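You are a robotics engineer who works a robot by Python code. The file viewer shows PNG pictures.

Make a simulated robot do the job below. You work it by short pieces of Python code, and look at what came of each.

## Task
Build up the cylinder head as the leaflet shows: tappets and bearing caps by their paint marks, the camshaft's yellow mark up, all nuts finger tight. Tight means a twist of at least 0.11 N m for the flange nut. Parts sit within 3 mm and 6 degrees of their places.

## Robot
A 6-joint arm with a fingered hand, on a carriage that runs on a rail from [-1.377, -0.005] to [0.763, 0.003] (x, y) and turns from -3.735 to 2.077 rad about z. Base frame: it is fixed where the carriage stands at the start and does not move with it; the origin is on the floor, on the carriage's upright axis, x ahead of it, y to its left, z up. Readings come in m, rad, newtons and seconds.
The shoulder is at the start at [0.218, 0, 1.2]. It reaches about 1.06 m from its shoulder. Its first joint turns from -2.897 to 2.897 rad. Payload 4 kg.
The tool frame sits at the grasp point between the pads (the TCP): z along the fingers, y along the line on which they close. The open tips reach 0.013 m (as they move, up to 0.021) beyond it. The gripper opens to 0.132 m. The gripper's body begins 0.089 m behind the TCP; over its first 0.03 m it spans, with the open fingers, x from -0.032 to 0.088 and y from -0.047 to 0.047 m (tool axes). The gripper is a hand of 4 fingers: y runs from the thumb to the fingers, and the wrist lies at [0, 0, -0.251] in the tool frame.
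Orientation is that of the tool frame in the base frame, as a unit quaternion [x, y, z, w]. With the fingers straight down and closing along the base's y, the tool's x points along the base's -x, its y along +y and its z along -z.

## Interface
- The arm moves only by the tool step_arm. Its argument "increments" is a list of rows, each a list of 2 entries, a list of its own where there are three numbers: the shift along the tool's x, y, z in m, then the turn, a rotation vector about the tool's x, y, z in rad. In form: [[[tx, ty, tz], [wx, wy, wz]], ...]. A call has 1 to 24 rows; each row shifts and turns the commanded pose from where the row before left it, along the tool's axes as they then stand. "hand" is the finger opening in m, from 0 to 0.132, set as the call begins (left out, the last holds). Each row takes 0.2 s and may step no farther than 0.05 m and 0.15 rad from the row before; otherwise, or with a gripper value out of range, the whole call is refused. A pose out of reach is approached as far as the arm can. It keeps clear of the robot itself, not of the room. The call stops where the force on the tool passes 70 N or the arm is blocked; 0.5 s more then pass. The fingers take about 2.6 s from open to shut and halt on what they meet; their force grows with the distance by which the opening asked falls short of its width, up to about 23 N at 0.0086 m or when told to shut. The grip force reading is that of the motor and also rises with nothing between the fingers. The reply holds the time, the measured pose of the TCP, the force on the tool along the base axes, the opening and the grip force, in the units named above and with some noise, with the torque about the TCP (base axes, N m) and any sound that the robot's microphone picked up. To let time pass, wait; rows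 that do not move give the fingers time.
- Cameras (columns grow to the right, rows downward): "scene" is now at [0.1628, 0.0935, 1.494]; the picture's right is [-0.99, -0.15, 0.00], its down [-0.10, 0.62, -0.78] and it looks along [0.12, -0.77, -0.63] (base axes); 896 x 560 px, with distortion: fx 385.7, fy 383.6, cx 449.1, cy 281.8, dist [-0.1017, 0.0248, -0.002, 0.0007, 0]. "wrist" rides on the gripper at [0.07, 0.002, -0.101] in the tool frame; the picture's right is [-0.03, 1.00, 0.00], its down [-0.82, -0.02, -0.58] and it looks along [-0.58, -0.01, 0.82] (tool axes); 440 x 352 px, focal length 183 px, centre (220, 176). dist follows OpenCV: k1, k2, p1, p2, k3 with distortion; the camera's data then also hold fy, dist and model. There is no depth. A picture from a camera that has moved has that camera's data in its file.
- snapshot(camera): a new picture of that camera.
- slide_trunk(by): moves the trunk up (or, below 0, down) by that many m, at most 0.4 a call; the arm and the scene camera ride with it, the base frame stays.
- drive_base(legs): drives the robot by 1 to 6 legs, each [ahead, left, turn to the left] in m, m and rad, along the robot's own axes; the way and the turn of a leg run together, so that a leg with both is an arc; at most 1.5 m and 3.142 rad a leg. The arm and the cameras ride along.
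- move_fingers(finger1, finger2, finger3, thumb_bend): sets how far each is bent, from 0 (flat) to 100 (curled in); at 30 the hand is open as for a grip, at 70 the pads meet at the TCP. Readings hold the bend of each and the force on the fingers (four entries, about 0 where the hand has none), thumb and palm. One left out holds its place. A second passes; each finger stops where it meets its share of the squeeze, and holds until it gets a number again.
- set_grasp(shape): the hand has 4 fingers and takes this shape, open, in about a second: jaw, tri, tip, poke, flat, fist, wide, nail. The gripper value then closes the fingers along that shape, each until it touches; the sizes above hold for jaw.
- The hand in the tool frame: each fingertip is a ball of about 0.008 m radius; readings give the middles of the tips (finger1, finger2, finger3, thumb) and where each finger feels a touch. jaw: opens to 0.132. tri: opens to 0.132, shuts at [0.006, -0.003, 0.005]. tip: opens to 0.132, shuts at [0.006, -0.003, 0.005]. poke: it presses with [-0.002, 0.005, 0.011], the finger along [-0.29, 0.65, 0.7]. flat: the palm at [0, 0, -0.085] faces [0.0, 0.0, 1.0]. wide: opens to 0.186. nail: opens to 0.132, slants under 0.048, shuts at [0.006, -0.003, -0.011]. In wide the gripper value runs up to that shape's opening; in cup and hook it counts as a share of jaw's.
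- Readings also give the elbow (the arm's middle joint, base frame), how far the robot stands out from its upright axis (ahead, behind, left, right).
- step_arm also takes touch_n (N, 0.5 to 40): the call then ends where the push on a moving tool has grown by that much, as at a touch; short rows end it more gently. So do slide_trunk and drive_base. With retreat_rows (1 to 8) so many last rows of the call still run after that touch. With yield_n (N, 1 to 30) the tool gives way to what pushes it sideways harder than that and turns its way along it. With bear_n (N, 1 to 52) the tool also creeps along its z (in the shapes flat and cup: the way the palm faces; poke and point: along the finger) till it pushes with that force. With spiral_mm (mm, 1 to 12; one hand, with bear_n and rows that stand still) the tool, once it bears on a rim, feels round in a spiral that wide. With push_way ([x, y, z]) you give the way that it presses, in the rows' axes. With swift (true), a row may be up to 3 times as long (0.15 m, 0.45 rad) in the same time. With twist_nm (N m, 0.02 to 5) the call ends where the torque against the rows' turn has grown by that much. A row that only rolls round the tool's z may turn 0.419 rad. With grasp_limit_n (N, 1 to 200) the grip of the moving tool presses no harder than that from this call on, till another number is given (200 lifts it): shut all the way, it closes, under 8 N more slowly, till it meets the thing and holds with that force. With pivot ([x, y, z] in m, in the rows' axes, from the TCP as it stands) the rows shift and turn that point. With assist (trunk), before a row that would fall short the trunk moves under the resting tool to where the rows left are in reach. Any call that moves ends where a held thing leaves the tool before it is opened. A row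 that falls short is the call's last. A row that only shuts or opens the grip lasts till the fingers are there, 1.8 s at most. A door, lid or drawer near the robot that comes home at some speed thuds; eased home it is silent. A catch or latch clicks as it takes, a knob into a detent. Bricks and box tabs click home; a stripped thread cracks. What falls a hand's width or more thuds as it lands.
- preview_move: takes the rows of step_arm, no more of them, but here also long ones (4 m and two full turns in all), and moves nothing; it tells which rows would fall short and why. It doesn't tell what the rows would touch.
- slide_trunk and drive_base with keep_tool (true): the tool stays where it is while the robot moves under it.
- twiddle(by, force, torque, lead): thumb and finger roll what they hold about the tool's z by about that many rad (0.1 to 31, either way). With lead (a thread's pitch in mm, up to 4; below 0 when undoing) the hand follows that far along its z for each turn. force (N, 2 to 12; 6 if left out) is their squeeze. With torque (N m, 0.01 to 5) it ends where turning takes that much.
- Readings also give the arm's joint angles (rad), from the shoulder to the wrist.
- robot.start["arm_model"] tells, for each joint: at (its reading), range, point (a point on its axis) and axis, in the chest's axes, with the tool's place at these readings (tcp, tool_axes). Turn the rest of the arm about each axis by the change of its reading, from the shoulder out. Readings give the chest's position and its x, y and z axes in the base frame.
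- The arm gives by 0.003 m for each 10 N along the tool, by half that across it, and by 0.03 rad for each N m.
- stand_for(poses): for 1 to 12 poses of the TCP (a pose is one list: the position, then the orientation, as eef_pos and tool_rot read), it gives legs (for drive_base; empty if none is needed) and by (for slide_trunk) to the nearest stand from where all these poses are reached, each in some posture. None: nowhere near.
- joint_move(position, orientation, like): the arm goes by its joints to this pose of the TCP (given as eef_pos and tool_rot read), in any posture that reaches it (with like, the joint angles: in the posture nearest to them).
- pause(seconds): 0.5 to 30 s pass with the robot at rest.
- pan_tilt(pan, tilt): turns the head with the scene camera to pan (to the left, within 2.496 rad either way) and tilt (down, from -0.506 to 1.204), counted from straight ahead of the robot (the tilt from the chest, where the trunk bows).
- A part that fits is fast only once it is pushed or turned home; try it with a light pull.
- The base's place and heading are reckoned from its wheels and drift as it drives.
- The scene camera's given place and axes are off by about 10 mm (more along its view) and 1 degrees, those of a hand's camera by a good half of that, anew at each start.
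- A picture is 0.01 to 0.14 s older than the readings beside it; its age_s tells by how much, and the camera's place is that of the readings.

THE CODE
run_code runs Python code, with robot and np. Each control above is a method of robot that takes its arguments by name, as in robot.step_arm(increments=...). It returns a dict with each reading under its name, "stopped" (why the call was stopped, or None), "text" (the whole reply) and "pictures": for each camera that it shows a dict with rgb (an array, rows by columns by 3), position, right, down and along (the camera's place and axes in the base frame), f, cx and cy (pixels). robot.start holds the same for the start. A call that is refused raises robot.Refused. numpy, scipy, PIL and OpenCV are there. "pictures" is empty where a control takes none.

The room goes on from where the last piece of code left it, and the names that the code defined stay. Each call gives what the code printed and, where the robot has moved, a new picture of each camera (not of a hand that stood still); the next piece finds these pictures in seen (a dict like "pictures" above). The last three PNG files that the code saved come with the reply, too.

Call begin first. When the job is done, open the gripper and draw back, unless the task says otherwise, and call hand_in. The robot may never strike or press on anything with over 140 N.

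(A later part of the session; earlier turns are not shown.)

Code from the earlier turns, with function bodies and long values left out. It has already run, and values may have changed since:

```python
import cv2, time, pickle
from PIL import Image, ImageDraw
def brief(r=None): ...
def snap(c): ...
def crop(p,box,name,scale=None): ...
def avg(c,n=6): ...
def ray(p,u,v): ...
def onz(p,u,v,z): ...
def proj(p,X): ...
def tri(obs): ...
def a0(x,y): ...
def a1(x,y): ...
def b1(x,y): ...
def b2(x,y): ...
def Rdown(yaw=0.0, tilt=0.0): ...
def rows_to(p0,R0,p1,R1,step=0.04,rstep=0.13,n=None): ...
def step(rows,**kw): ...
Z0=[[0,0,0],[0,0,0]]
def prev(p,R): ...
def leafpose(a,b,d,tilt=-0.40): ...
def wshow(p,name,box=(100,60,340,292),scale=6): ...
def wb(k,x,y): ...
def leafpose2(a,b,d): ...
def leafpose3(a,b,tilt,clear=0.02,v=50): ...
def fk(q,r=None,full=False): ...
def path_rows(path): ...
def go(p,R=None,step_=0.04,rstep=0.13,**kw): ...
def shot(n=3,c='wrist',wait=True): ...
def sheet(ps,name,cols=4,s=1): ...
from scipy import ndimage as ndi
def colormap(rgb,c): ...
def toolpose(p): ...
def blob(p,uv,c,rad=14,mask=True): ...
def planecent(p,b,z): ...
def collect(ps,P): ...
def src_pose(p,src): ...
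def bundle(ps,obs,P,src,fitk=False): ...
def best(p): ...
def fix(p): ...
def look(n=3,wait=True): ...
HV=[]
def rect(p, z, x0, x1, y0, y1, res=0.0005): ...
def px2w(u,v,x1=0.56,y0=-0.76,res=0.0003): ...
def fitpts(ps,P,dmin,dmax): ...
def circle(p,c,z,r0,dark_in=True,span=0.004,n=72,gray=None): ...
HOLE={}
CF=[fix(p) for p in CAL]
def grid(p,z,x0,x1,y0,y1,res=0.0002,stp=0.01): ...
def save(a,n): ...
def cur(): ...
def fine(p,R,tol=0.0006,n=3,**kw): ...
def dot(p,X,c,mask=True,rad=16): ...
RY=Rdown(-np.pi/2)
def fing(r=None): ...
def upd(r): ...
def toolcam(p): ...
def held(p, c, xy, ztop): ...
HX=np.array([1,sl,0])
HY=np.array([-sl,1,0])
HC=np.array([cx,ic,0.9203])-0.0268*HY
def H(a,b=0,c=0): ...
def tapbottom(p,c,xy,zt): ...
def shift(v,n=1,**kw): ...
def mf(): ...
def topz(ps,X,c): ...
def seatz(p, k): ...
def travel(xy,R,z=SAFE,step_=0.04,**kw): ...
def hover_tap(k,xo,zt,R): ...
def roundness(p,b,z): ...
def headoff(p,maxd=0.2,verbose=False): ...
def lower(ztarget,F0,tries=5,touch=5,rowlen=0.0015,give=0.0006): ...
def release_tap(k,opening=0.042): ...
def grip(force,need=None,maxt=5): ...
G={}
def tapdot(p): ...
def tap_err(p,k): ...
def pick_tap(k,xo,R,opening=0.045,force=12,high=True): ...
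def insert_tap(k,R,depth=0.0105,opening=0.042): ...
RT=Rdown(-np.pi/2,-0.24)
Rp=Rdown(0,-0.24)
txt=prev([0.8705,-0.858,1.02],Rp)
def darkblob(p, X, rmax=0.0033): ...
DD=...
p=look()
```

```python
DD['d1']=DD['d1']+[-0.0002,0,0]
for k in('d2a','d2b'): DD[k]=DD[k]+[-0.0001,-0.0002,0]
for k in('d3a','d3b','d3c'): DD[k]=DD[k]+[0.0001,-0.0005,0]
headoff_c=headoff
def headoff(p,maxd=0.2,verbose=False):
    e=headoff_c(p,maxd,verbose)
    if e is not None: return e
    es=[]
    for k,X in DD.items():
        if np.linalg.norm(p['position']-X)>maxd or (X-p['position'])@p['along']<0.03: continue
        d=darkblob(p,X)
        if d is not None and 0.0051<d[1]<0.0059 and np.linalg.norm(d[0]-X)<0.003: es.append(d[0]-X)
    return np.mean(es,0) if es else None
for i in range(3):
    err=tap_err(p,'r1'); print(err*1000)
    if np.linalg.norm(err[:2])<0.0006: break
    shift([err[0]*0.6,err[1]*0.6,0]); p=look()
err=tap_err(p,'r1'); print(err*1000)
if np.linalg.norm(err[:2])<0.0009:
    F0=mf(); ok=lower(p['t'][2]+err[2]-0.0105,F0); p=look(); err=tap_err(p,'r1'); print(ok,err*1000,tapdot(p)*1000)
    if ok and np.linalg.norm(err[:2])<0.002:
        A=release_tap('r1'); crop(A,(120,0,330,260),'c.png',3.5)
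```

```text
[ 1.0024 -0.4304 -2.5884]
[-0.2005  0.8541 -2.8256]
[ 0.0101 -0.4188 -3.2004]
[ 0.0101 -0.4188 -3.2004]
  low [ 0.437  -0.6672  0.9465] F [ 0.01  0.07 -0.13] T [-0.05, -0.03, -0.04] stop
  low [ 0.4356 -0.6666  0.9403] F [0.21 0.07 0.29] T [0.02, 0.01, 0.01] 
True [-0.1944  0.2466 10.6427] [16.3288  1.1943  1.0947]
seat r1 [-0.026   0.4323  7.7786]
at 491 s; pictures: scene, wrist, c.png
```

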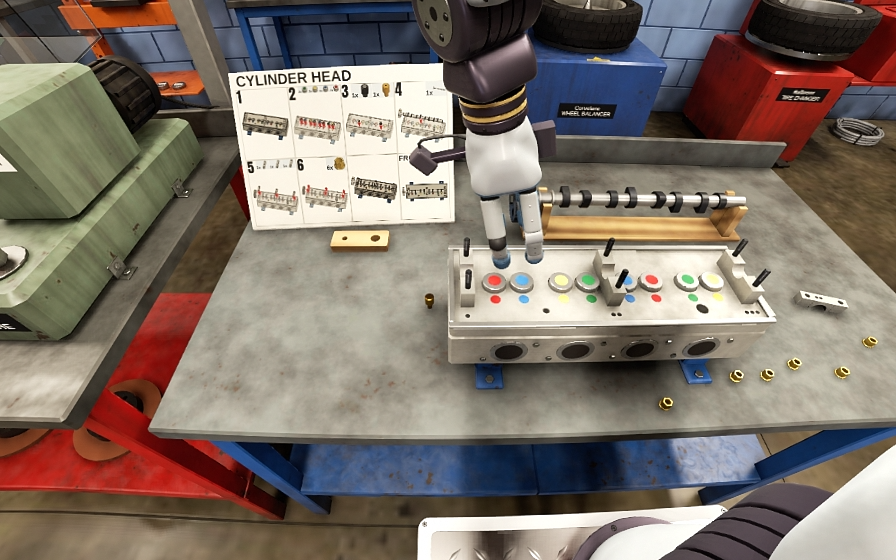

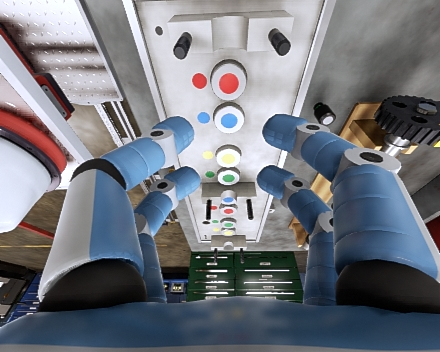

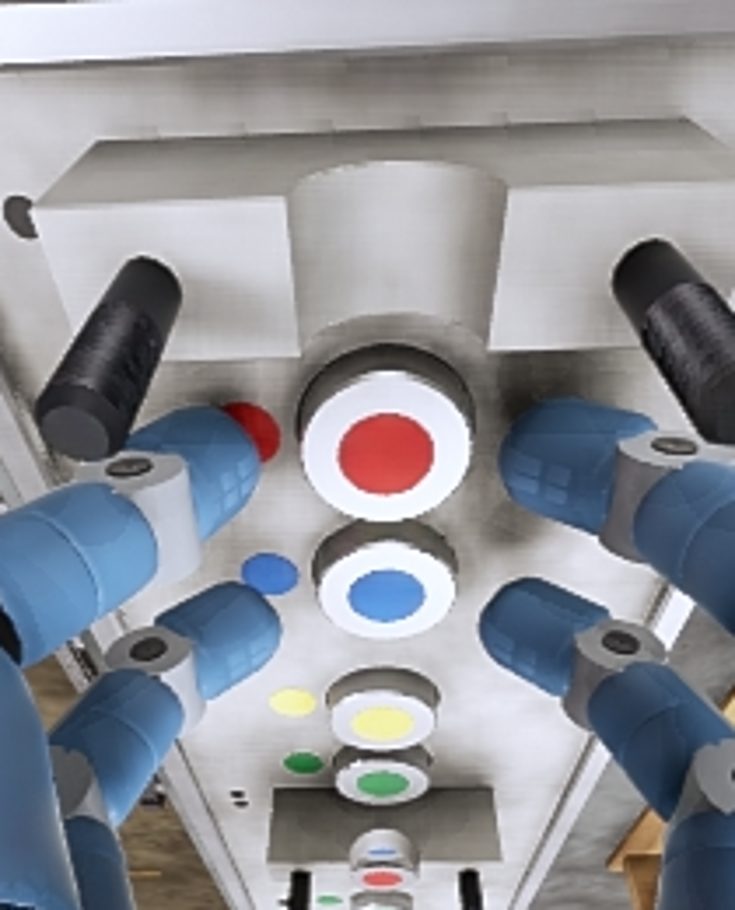

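```python
t,R=cur(); go([t[0],t[1],1.03],R); step([Z0],hand=0.09)
PV=[]
for p_,yw,tl in [([0.36,-0.86,1.02],0,0),([0.36,-0.80,0.97],-1.57,0),([0.29,-0.81,0.97],-1.57,0),([0.42,-0.81,0.97],-1.57,0)]:
    go(p_,Rdown(yw,tl)); PV.append(look())
go([0.60,-0.78,1.02],RY)
for p_,yw,tl in [([0.60,-0.705,0.92],-1.57,0),([0.62,-0.705,0.86],-1.57,0)]:
    go(p_,Rdown(yw,tl)); PV.append(look())
sheet(PV,'a.png',3,1.3)
```

```text
at 507 s; pictures: scene, wrist, a.png
```

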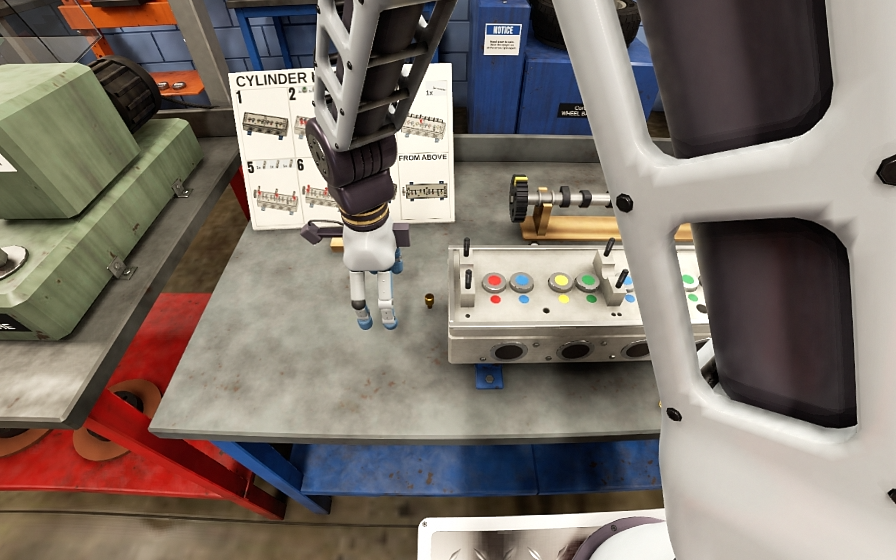

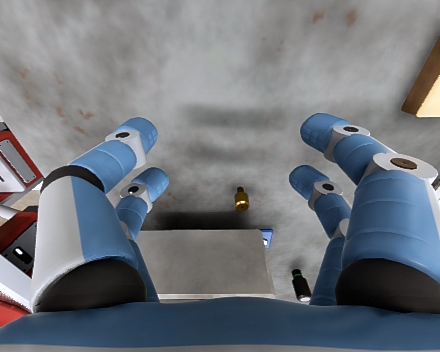

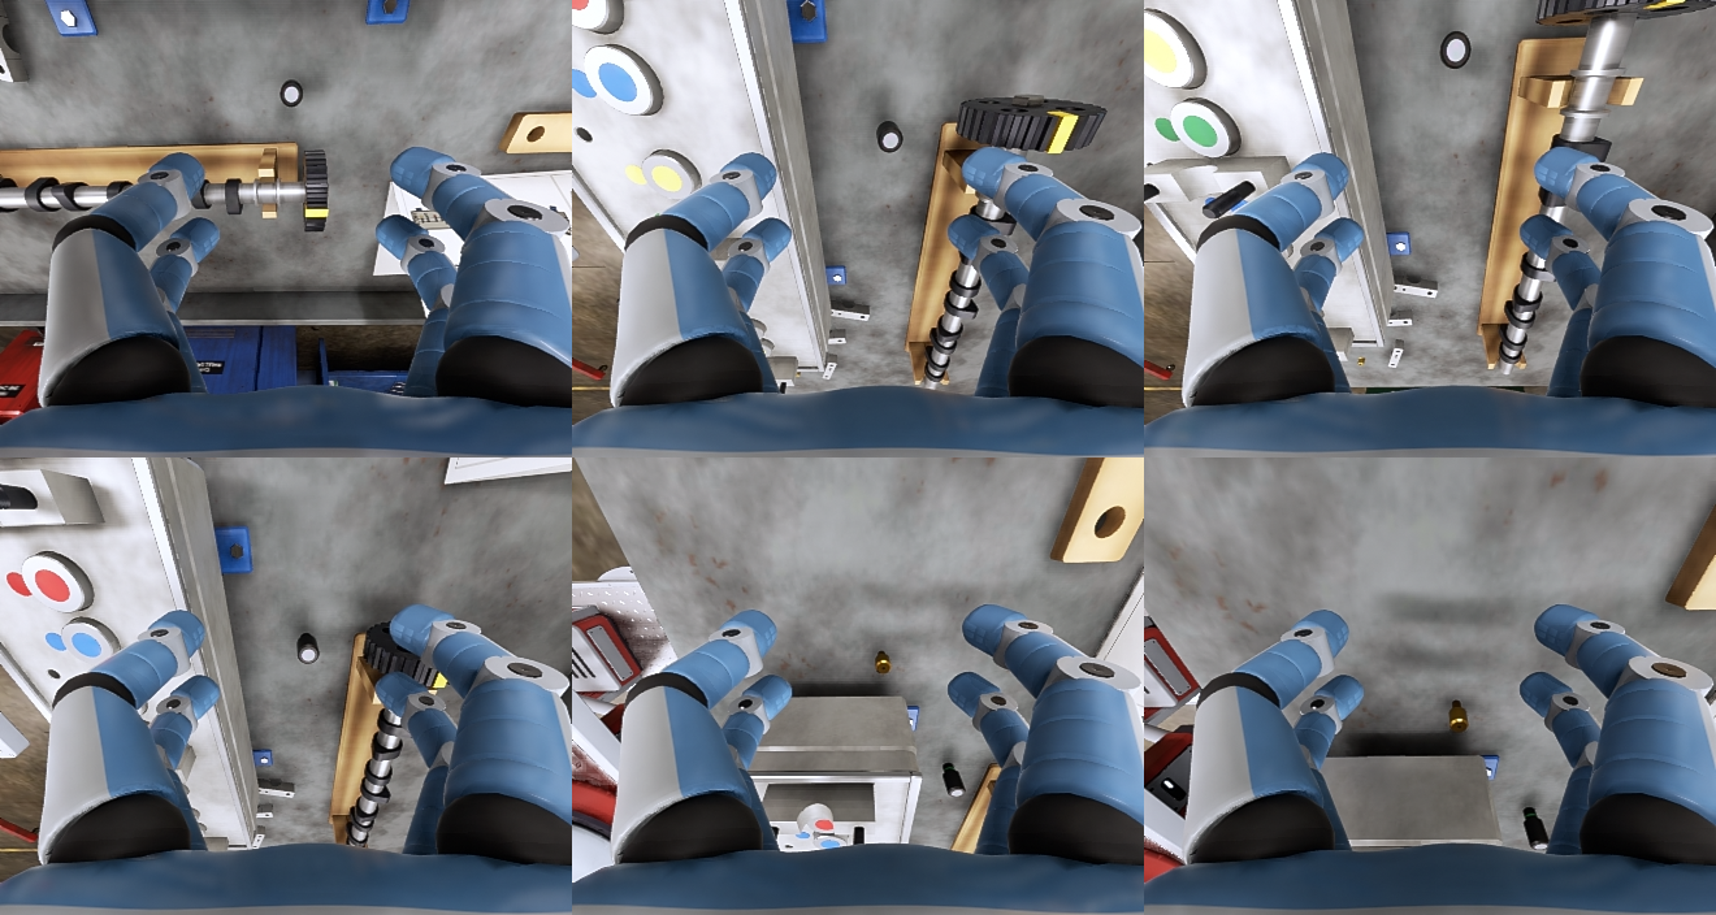

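```python
def brightc(p,u,v,rad=7):
    g=p['rgb'].astype(float).mean(2); yy,xx=np.mgrid[:352,:440]; near=(xx-u)**2+(yy-v)**2<rad**2
    mm=np.where(near,ndi.gaussian_filter(g,1),0); i=np.unravel_index(np.argmax(mm),g.shape); th=(mm[i]+30)/2
    lab,n=ndi.label(g>th); B=lab==lab[i]; ys,xs=np.nonzero(B); return xs.mean(),ys.mean(),B.sum()
ob=[]
for q,(u,v) in zip(PV[:4],[(292/1.3,92/1.3),(890/1.3-440,140/1.3),(1456/1.3-880,49/1.3),(308/1.3,655/1.3-352)]):
    c=brightc(q,u,v,3); print(c); ob.append((q,c[0],c[1]))
PB,e=tri(ob); print(PB,e)
def vrect(p,X,z0,z1,w=0.03,res=0.0001,stp=0.005):
    d=X-p['position']; d[2]=0; d/=np.linalg.norm(d); s=np.cross(d,[0,0,1])
    ss=np.arange(-w,w,res); zs=np.arange(z1,z0,-res); S_,Z_=np.meshgrid(ss,zs)
    P=np.array([X[0],X[1],0])+S_[...,None]*s+Z_[...,None]*np.array([0,0,1])-p['position']
    dd=P@p['along']; u=p['f']*(P@p['right'])/dd+p['cx']; v=p['f']*(P@p['down'])/dd+p['cy']
    im=Image.fromarray(cv2.remap(p['rgb'],u.astype(np.float32),v.astype(np.float32),cv2.INTER_CUBIC)); dr=ImageDraw.Draw(im)
    for z in np.arange(np.ceil(z0/stp)*stp,z1,stp):
        y=(z1-z)/res; dr.text((2,y-5),'%.0f'%(z*1000),fill=(255,0,0))
        for a in np.arange(-0.02,0.0201,stp):
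            x=(a+w)/res; dr.line([(x-2,y),(x+2,y)],fill=(255,0,255)); dr.line([(x,y-2),(x,y+2)],fill=(255,0,255))
    return np.array(im)
def brassc(p,X):
    u,v=proj(p,X); b=blob(p,(u,v),'y',rad=12,mask=False); xs,ys,w=b; return (xs*w).sum()/w.sum(),(ys*w).sum()/w.sum()
X0=np.array([0.552,-0.715,0.822])
ob=[(q,*brassc(q,X0)) for q in (PV[4],PV[5],CF[0],CF[7],CF[8],CF[10])]; PR,e=tri(ob); print(PR,e)
save(np.hstack([vrect(PV[5],PB,0.79,0.865,0.022),vrect(PV[4],PB,0.79,0.865,0.022),vrect(PV[5],PR,0.79,0.865,0.022),vrect(CF[8],PR,0.79,0.865,0.022)]),'a.png')
save(np.hstack([grid(PV[2],PB[2],PB[0]-0.02,PB[0]+0.02,PB[1]-0.02,PB[1]+0.02,0.0001,0.005)[:399],grid(PV[0],PB[2],PB[0]-0.02,PB[0]+0.02,PB[1]-0.02,PB[1]+0.02,0.0001,0.005)[:399]]),'b.png')
```

```text
(np.float64(223.82242990654206), np.float64(72.3177570093458), np.int64(107))
(np.float64(244.6140350877193), np.float64(107.71929824561404), np.int64(114))
(np.float64(239.49238578680203), np.float64(38.21827411167513), np.int64(197))
(np.float64(236.8148148148148), np.float64(151.65432098765433), np.int64(81))
[ 0.3601 -0.8248  0.8452] [0.0001, 0.0002, 0.0002, 0.0002]
[ 0.5488 -0.7201  0.8278] [0.0009, 0.0025, 0.0009, 0.0004, 0.0013, 0.0014]
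at 507 s; pictures: a.png, b.png
```

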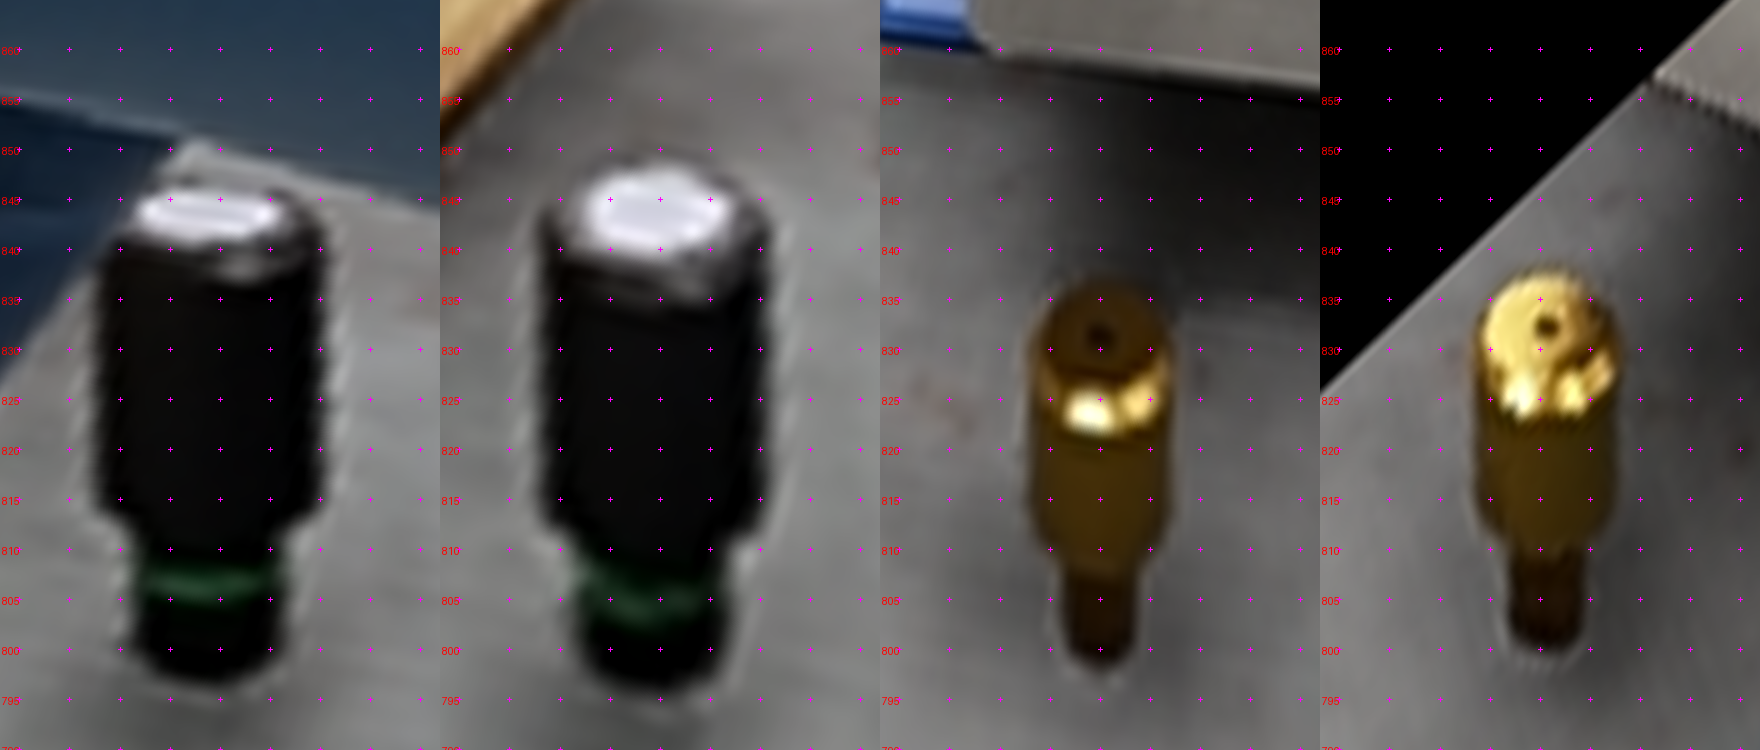

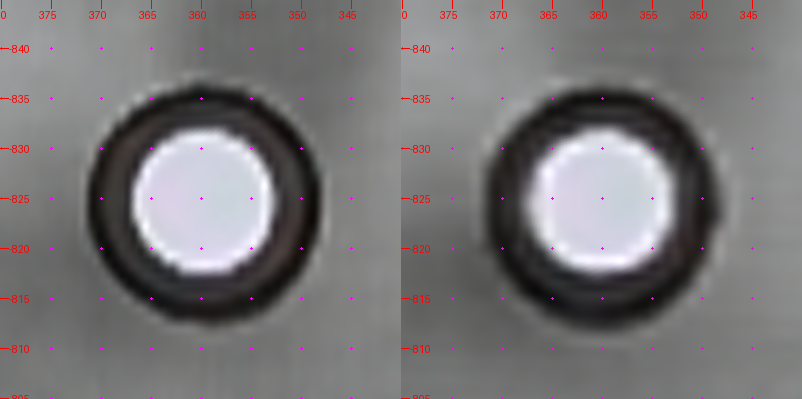

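```python
save(np.vstack([np.hstack([grid(HV[i],z,0.47,0.54,-0.63,-0.57,0.00016)[:374,:436] for i in (1,2,0)]+[grid(PV[4],z,0.47,0.54,-0.76,-0.70,0.00016)[:374,:436]]) for z in (0.926,0.930,0.934)]),'a.png')
save(np.vstack([grid(q,0.885,-0.09,0.44,-0.98,-0.86,0.0003)[:399] for q in (PV[0],HV[7],HV[11])]),'b.png')
```

```text
at 507 s; pictures: a.png, b.png
```

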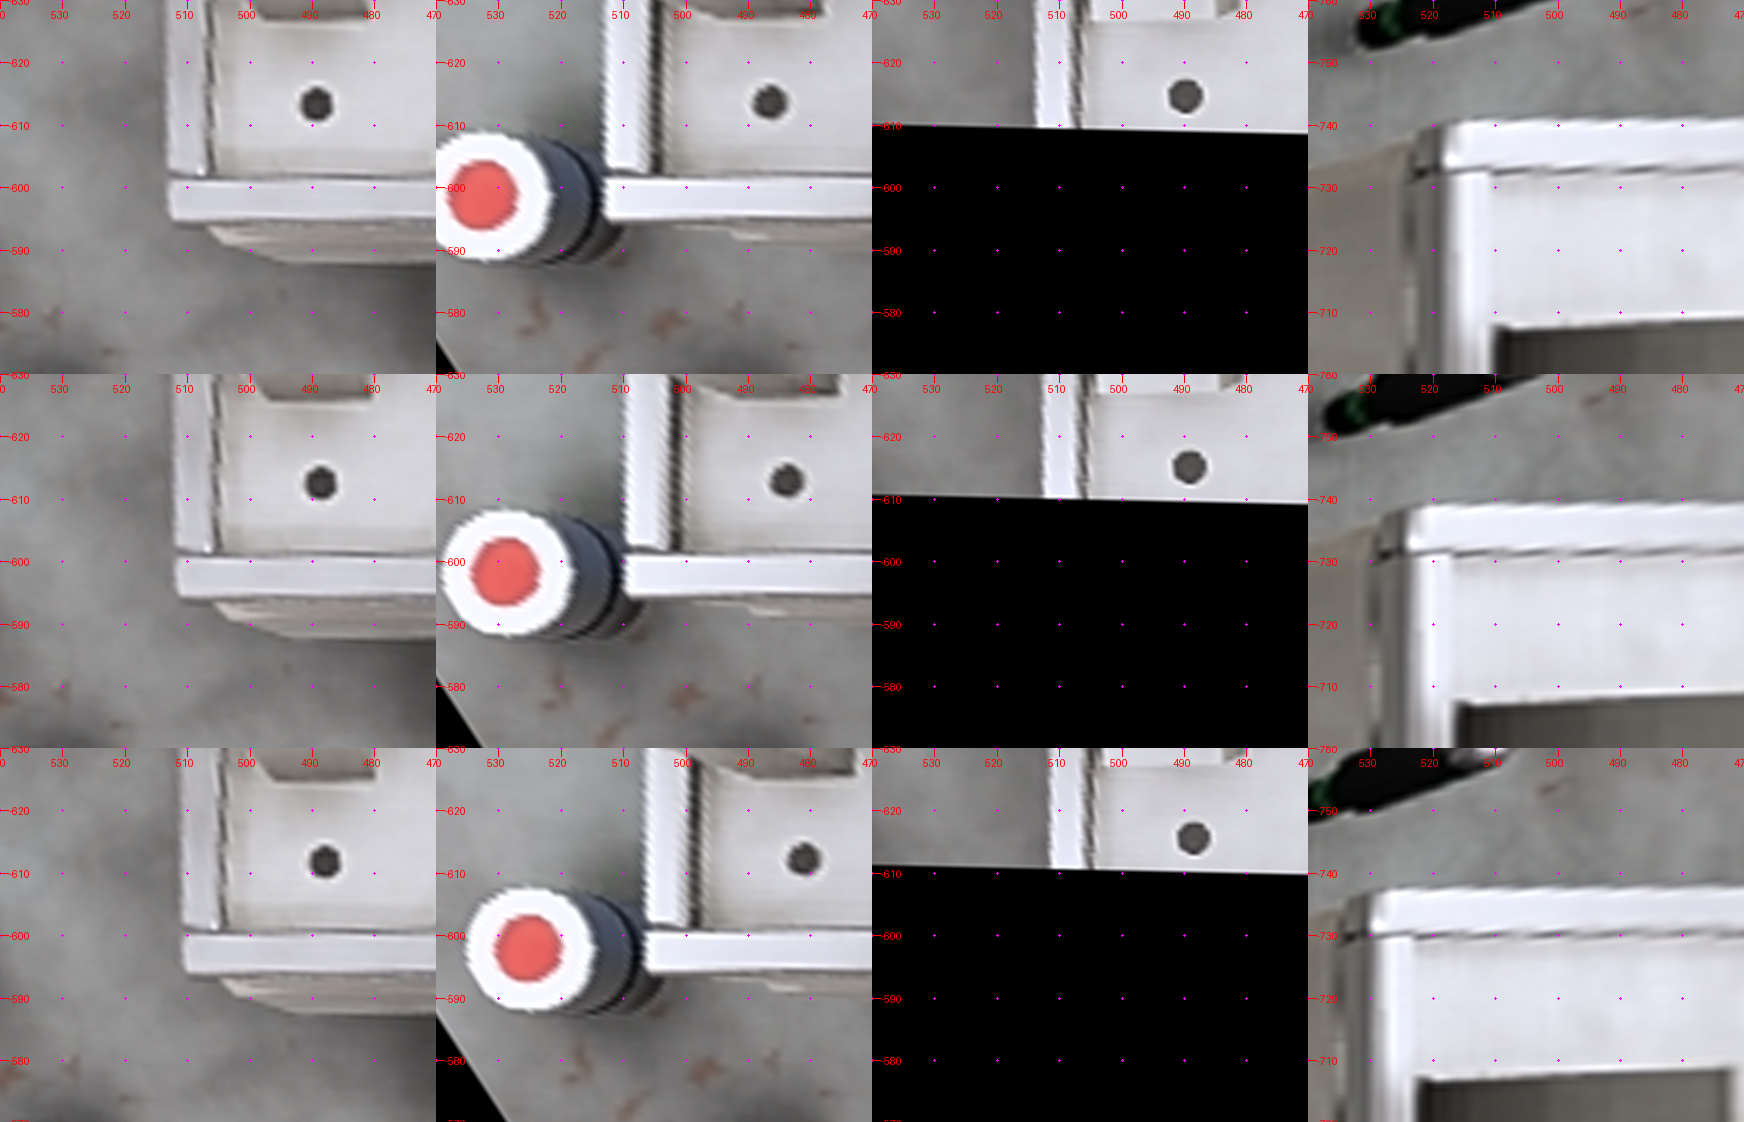

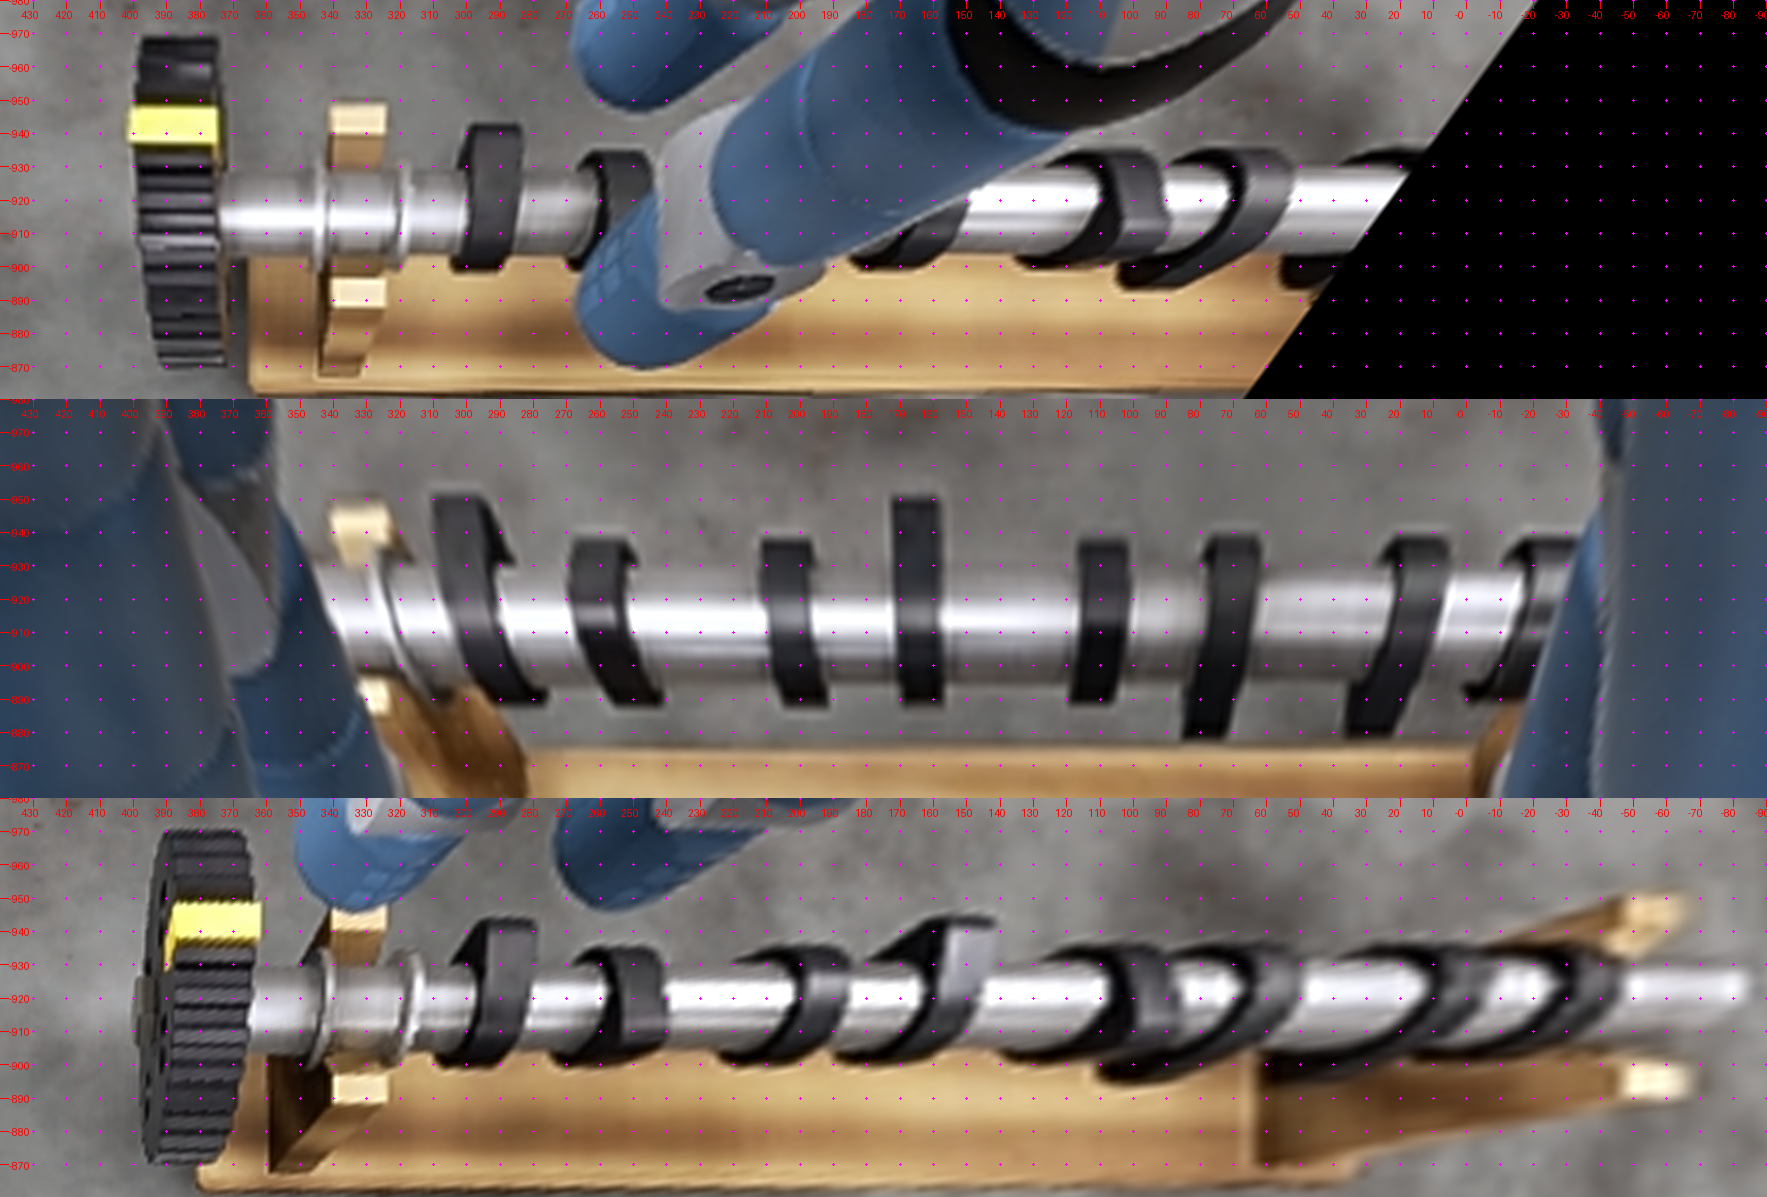

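```python
def whitetop(p,X):
    c=circle(p,X,X[2],0.007,dark_in=False,span=0.003,n=48)
    if c is None: return None
    c=circle(p,c[0],X[2],0.007,dark_in=False,span=0.002,n=48)
    return np.array([c[0][0],c[0][1],X[2]]),c[0][2]*2,c[1]
RB=Rdown(np.radians(-128)); cp=np.array([0.018,0,0.005]); PB[2]=0.845
tgB=lambda X:X+[0,0,-0.011]-RB@cp
travel(tgB(PB),RB,hand=0.037)
go(tgB(PB)+[0,0,0.07],RB,step_=0.015,touch_n=4); A=look(); print(whitetop(A,PB))
go(tgB(PB)+[0,0,0.03],RB,step_=0.01,touch_n=4); p=look(); d=whitetop(p,PB); print(d)
sheet([A,p],'a.png',2,2)
```

```text
(array([ 0.3596, -0.8245,  0.845 ]), np.float64(0.014160606703156376), np.float64(0.10595006453871883))
(array([ 0.3593, -0.8254,  0.845 ]), np.float64(0.014017767220083901), np.float64(0.10086981167743117))
at 519 s; pictures: scene, wrist, a.png
```

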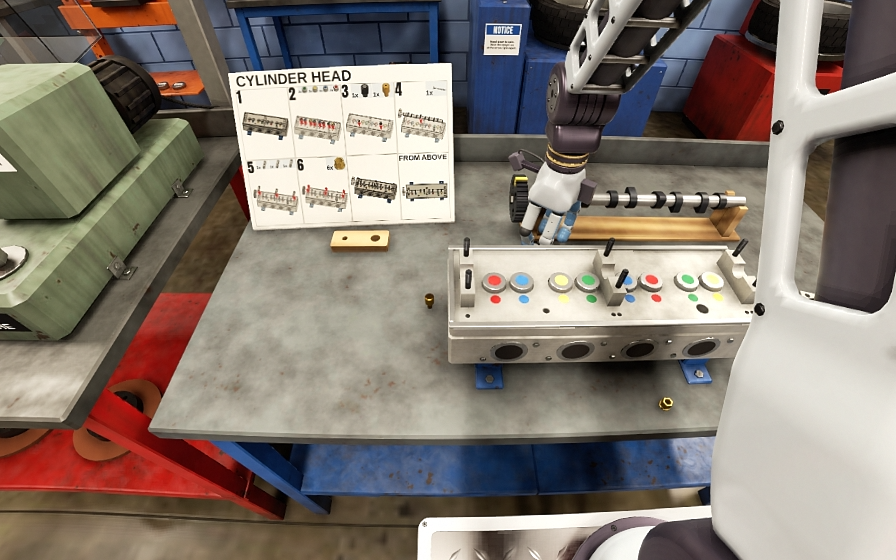

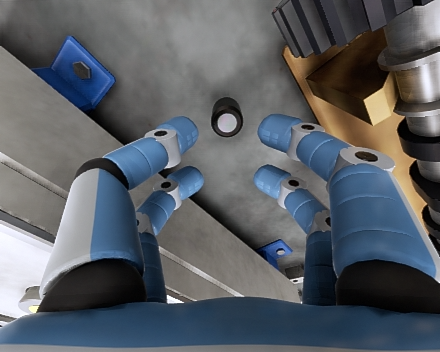

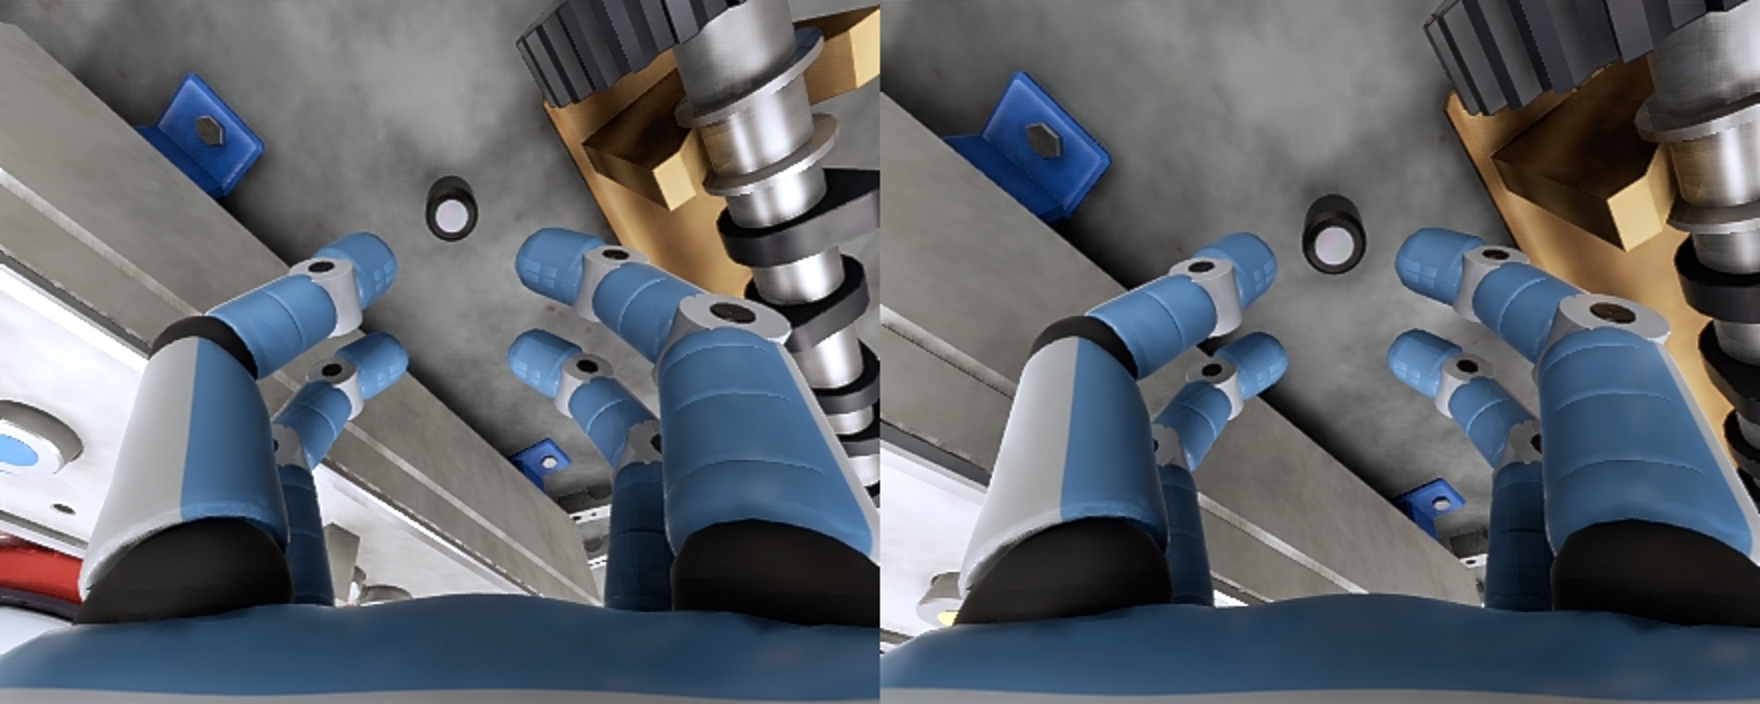

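```python
X=d[0]; r=go(tgB(X),RB,step_=0.004,touch_n=3.5); brief()
if not r['stopped']:
    for i in range(3):
        p=look(); d=whitetop(p,X); e=d[0]+[0,0,-0.011]-(p['t']+p['R']@cp); print(d,p['R'].T@e*1000)
        if np.abs((p['R'].T@e)[:2]).max()<0.0007 or i==2: break
        shift([e[0]*0.7,e[1]*0.7,e[2]*0.5])
    if np.abs(e[:2]).max()<0.0015:
        grip(7); grip(20); C=look(); fing(); print(whitetop(C,d[0]))
        shift([0,0,0.015],3); D=look(); q=dict(C); q['rgb']=D['rgb']; print(whitetop(q,d[0])); fing()
        save(np.hstack([cv2.resize(q['rgb'][70:220,150:300],None,fx=4,fy=4,interpolation=cv2.INTER_CUBIC) for q in (p,C,D)]),'a.png')
```

```text
t 521.0 pos [0.3461, -0.8142, 0.8385] z [ 0.003 -0.003 -1.   ] y [-0.618 -0.786  0.001] F [0.1, -0.3, -0.1] T [-0.02, 0.0, 0.02] w 0.0376 gf 0.0 stop None
(array([ 0.3599, -0.825 ,  0.845 ]), np.float64(0.014000347124848472), np.float64(0.03768474135714978)) [ 0.1647  0.1903 -0.1645]
 tips [[0.0174, 0.0151, 0.0047], [-0.0179, 0.0051, 0.0044], [-0.0179, -0.0048, 0.0037], [0.0187, -0.0178, 0.0042]] ff [17.8, 0.0, 0.0, 0.0, 17.7, 0.0] bend [66.0, 72.0, 71.0, 63.0]
  > mean force: [0.21, -0.29, -0.14]
  > touch: [[0.0186, 0.01, 0.0048], -, -, [0.0185, -0.0127, 0.0039]]
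(array([ 0.3609, -0.823 ,  0.845 ]), np.float64(0.014113913522103847), np.float64(0.06663300316102871))
(array([ 0.3609, -0.823 ,  0.845 ]), np.float64(0.014113366715345754), np.float64(0.08042364499737022))
 tips [[0.0174, 0.0151, 0.0047], [-0.0179, 0.0051, 0.0044], [-0.0179, -0.0048, 0.0037], [0.0187, -0.0178, 0.0042]] ff [17.7, 0.0, 0.1, 0.0, 17.8, 0.1] bend [66.0, 72.0, 71.0, 63.0]
  > mean force: [-0.09, 0.35, -0.44]
  > touch: [[0.0194, 0.0093, 0.0046], -, -, [0.019, -0.0128, 0.0037]]
at 527 s; pictures: scene, wrist, a.png
```

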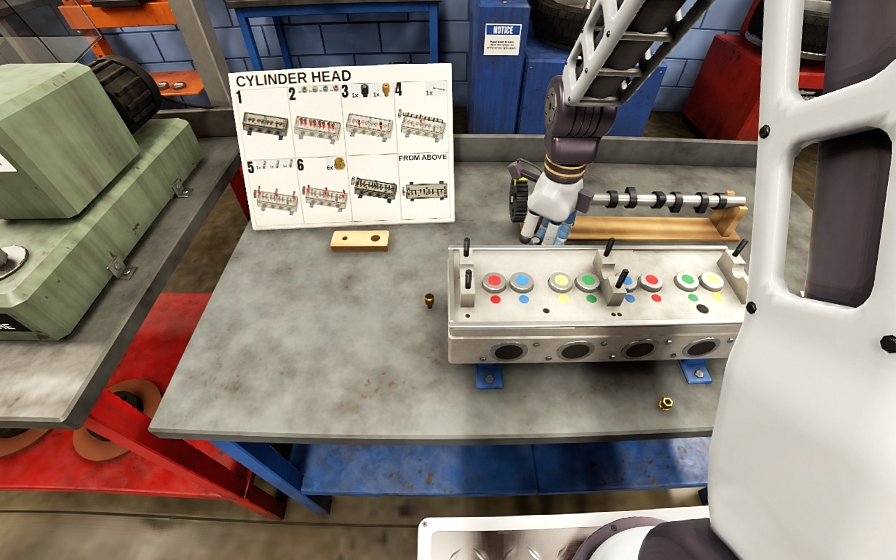

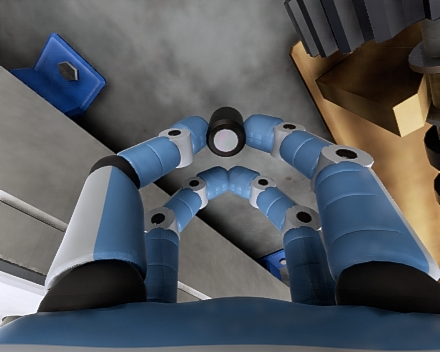

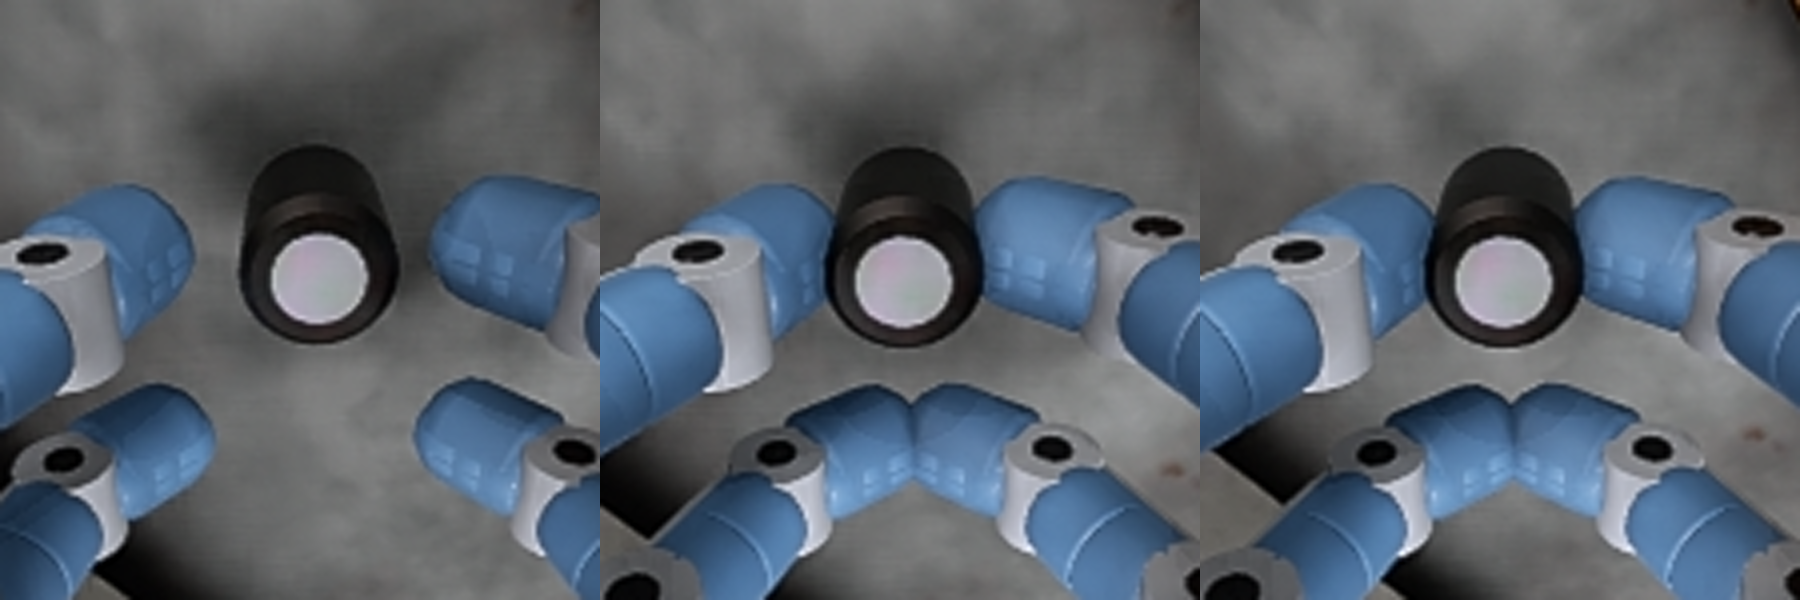

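```python
Xw=whitetop(C,d[0])[0]; G.update(C=C,X=Xw,ax=C['R'].T@np.array([0,0,-1.]))
def plugtop(p):
    q=dict(G['C']); q['rgb']=p['rgb']; d=whitetop(q,G['X']); return G['C']['R'].T@(d[0]-G['C']['t'])
# holes relative to the head model
for k,r0 in [('small',0.0043),('big',0.008)]:
    es=[]
    for q in HV[:11]:
        c=circle(q,HOLE[k],0.9203,r0,span=0.003); e=headoff_c(q,0.25)
        if c is not None and c[1]<0.3 and e is not None: es.append(c[0][:2]-e[:2])
    HOLE[k+'M']=np.array([*np.median(es,0),0.9203]); print(k,HOLE[k+'M'],np.std(es,0)*1000,(HOLE[k+'M']-HC)@HX,(HOLE[k+'M']-HC)@HY)
def plug_err(p,hole,L,topf):
    e=headoff(p)
    if e is None: e=np.zeros(3); print('no mark seen')
    return hole+e-(p['t']+p['R']@(topf(p)+L*G['ax']))
hole=HOLE['bigM']; b=hole-RY@(plugtop(C)+0.045*G['ax'])
travel(b,RY,z=1.04,step_=0.03)
go(b+[0,0,0.012],RY,step_=0.012,touch_n=4); p=look(); err=plug_err(p,hole,0.045,plugtop); print(err*1000,plugtop(p)*1000)
shift([err[0],err[1],err[2]+0.005],2); p=look(); err=plug_err(p,hole,0.045,plugtop); print(err*1000)
S=avg('scene'); u,v=proj(S,hole); crop(S,(int(u-50),int(v-60),int(u+50),int(v+20)),'a.png',10); crop(p,(120,0,330,260),'b.png',3.5)
```

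```text
small [ 0.3874 -0.6224  0.9203] [0.4133 0.234 ] 0.09183968250907554 0.045875364093128604
big [ 0.1708 -0.6236  0.9203] [0.2501 0.1532] -0.12473938267769324 0.045567623766338355
[  0.3541   0.9802 -12.6272] [17.6703 -1.971  -6.1649]
[-0.0568 -0.2424 -4.0336]
at 536 s; pictures: scene, wrist, a.png, b.png
```

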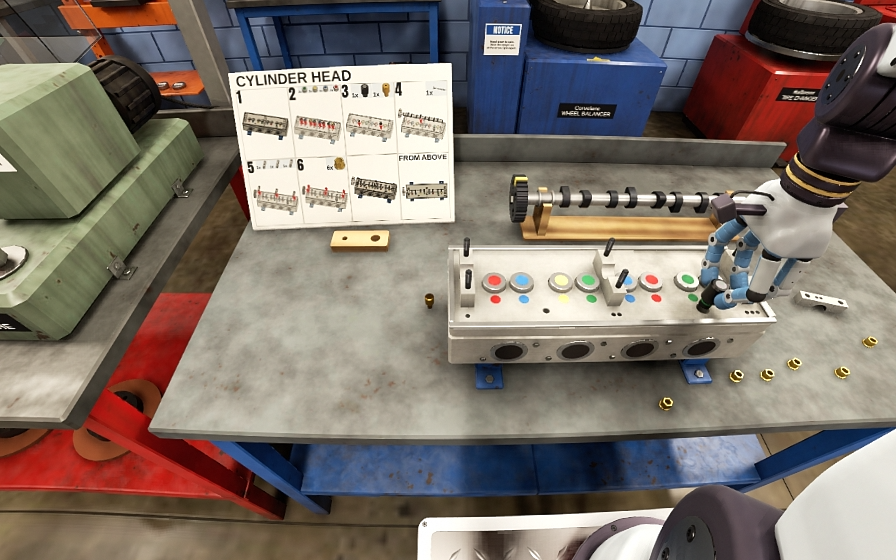

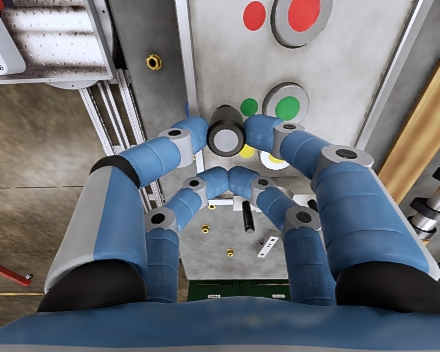

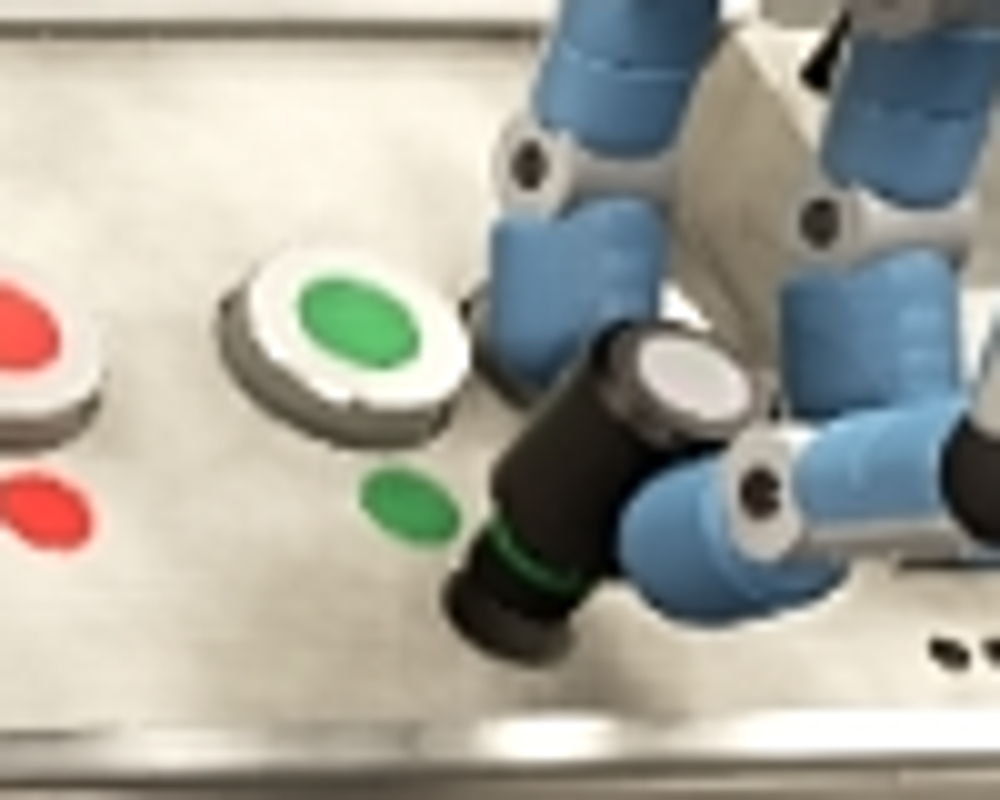

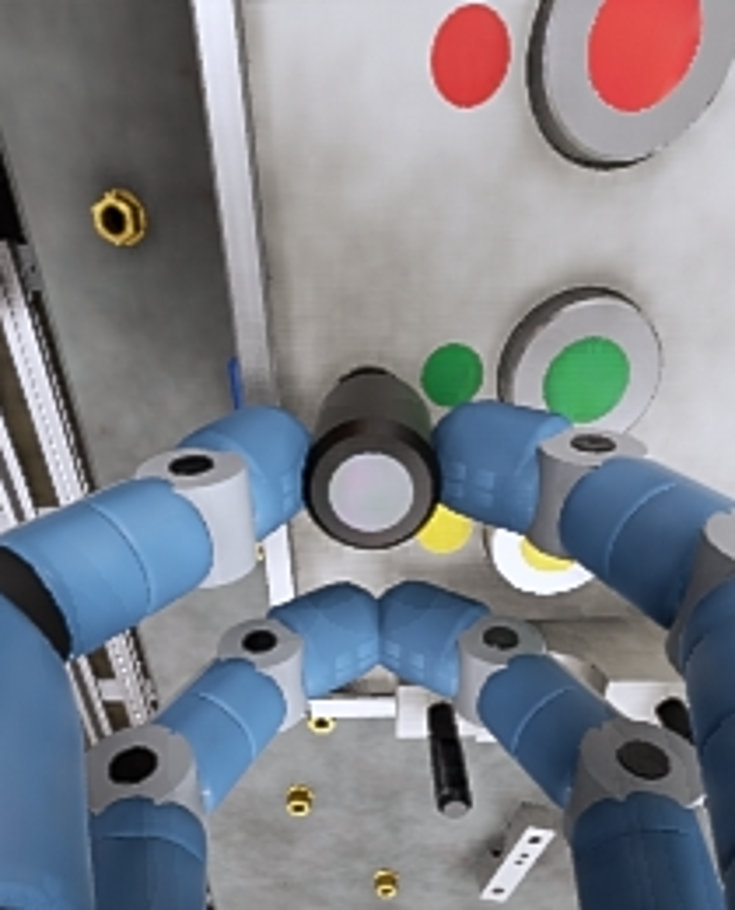

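```python
F0=mf(); z0=p['t'][2]+err[2]
ok=lower(z0-0.0135,F0,touch=6); p=look(); err=plug_err(p,hole,0.045,plugtop); print(ok,err*1000,plugtop(p)*1000)
S=avg('scene'); u,v=proj(S,hole); crop(S,(int(u-50),int(v-60),int(u+50),int(v+20)),'a.png',10)
```

```text
low [ 0.1527 -0.6247  0.9546] F [-0.37  1.21  0.48] T [0.06, 0.0, 0.02] stop
  low [ 0.1531 -0.6244  0.948 ] F [-0.14  0.25  2.01] T [0.01, 0.02, -0.01] stop
False [ 0.431  -0.7515 11.6615] [17.6975 -1.5077 -6.1646]
at 544 s; pictures: scene, wrist, a.png
```

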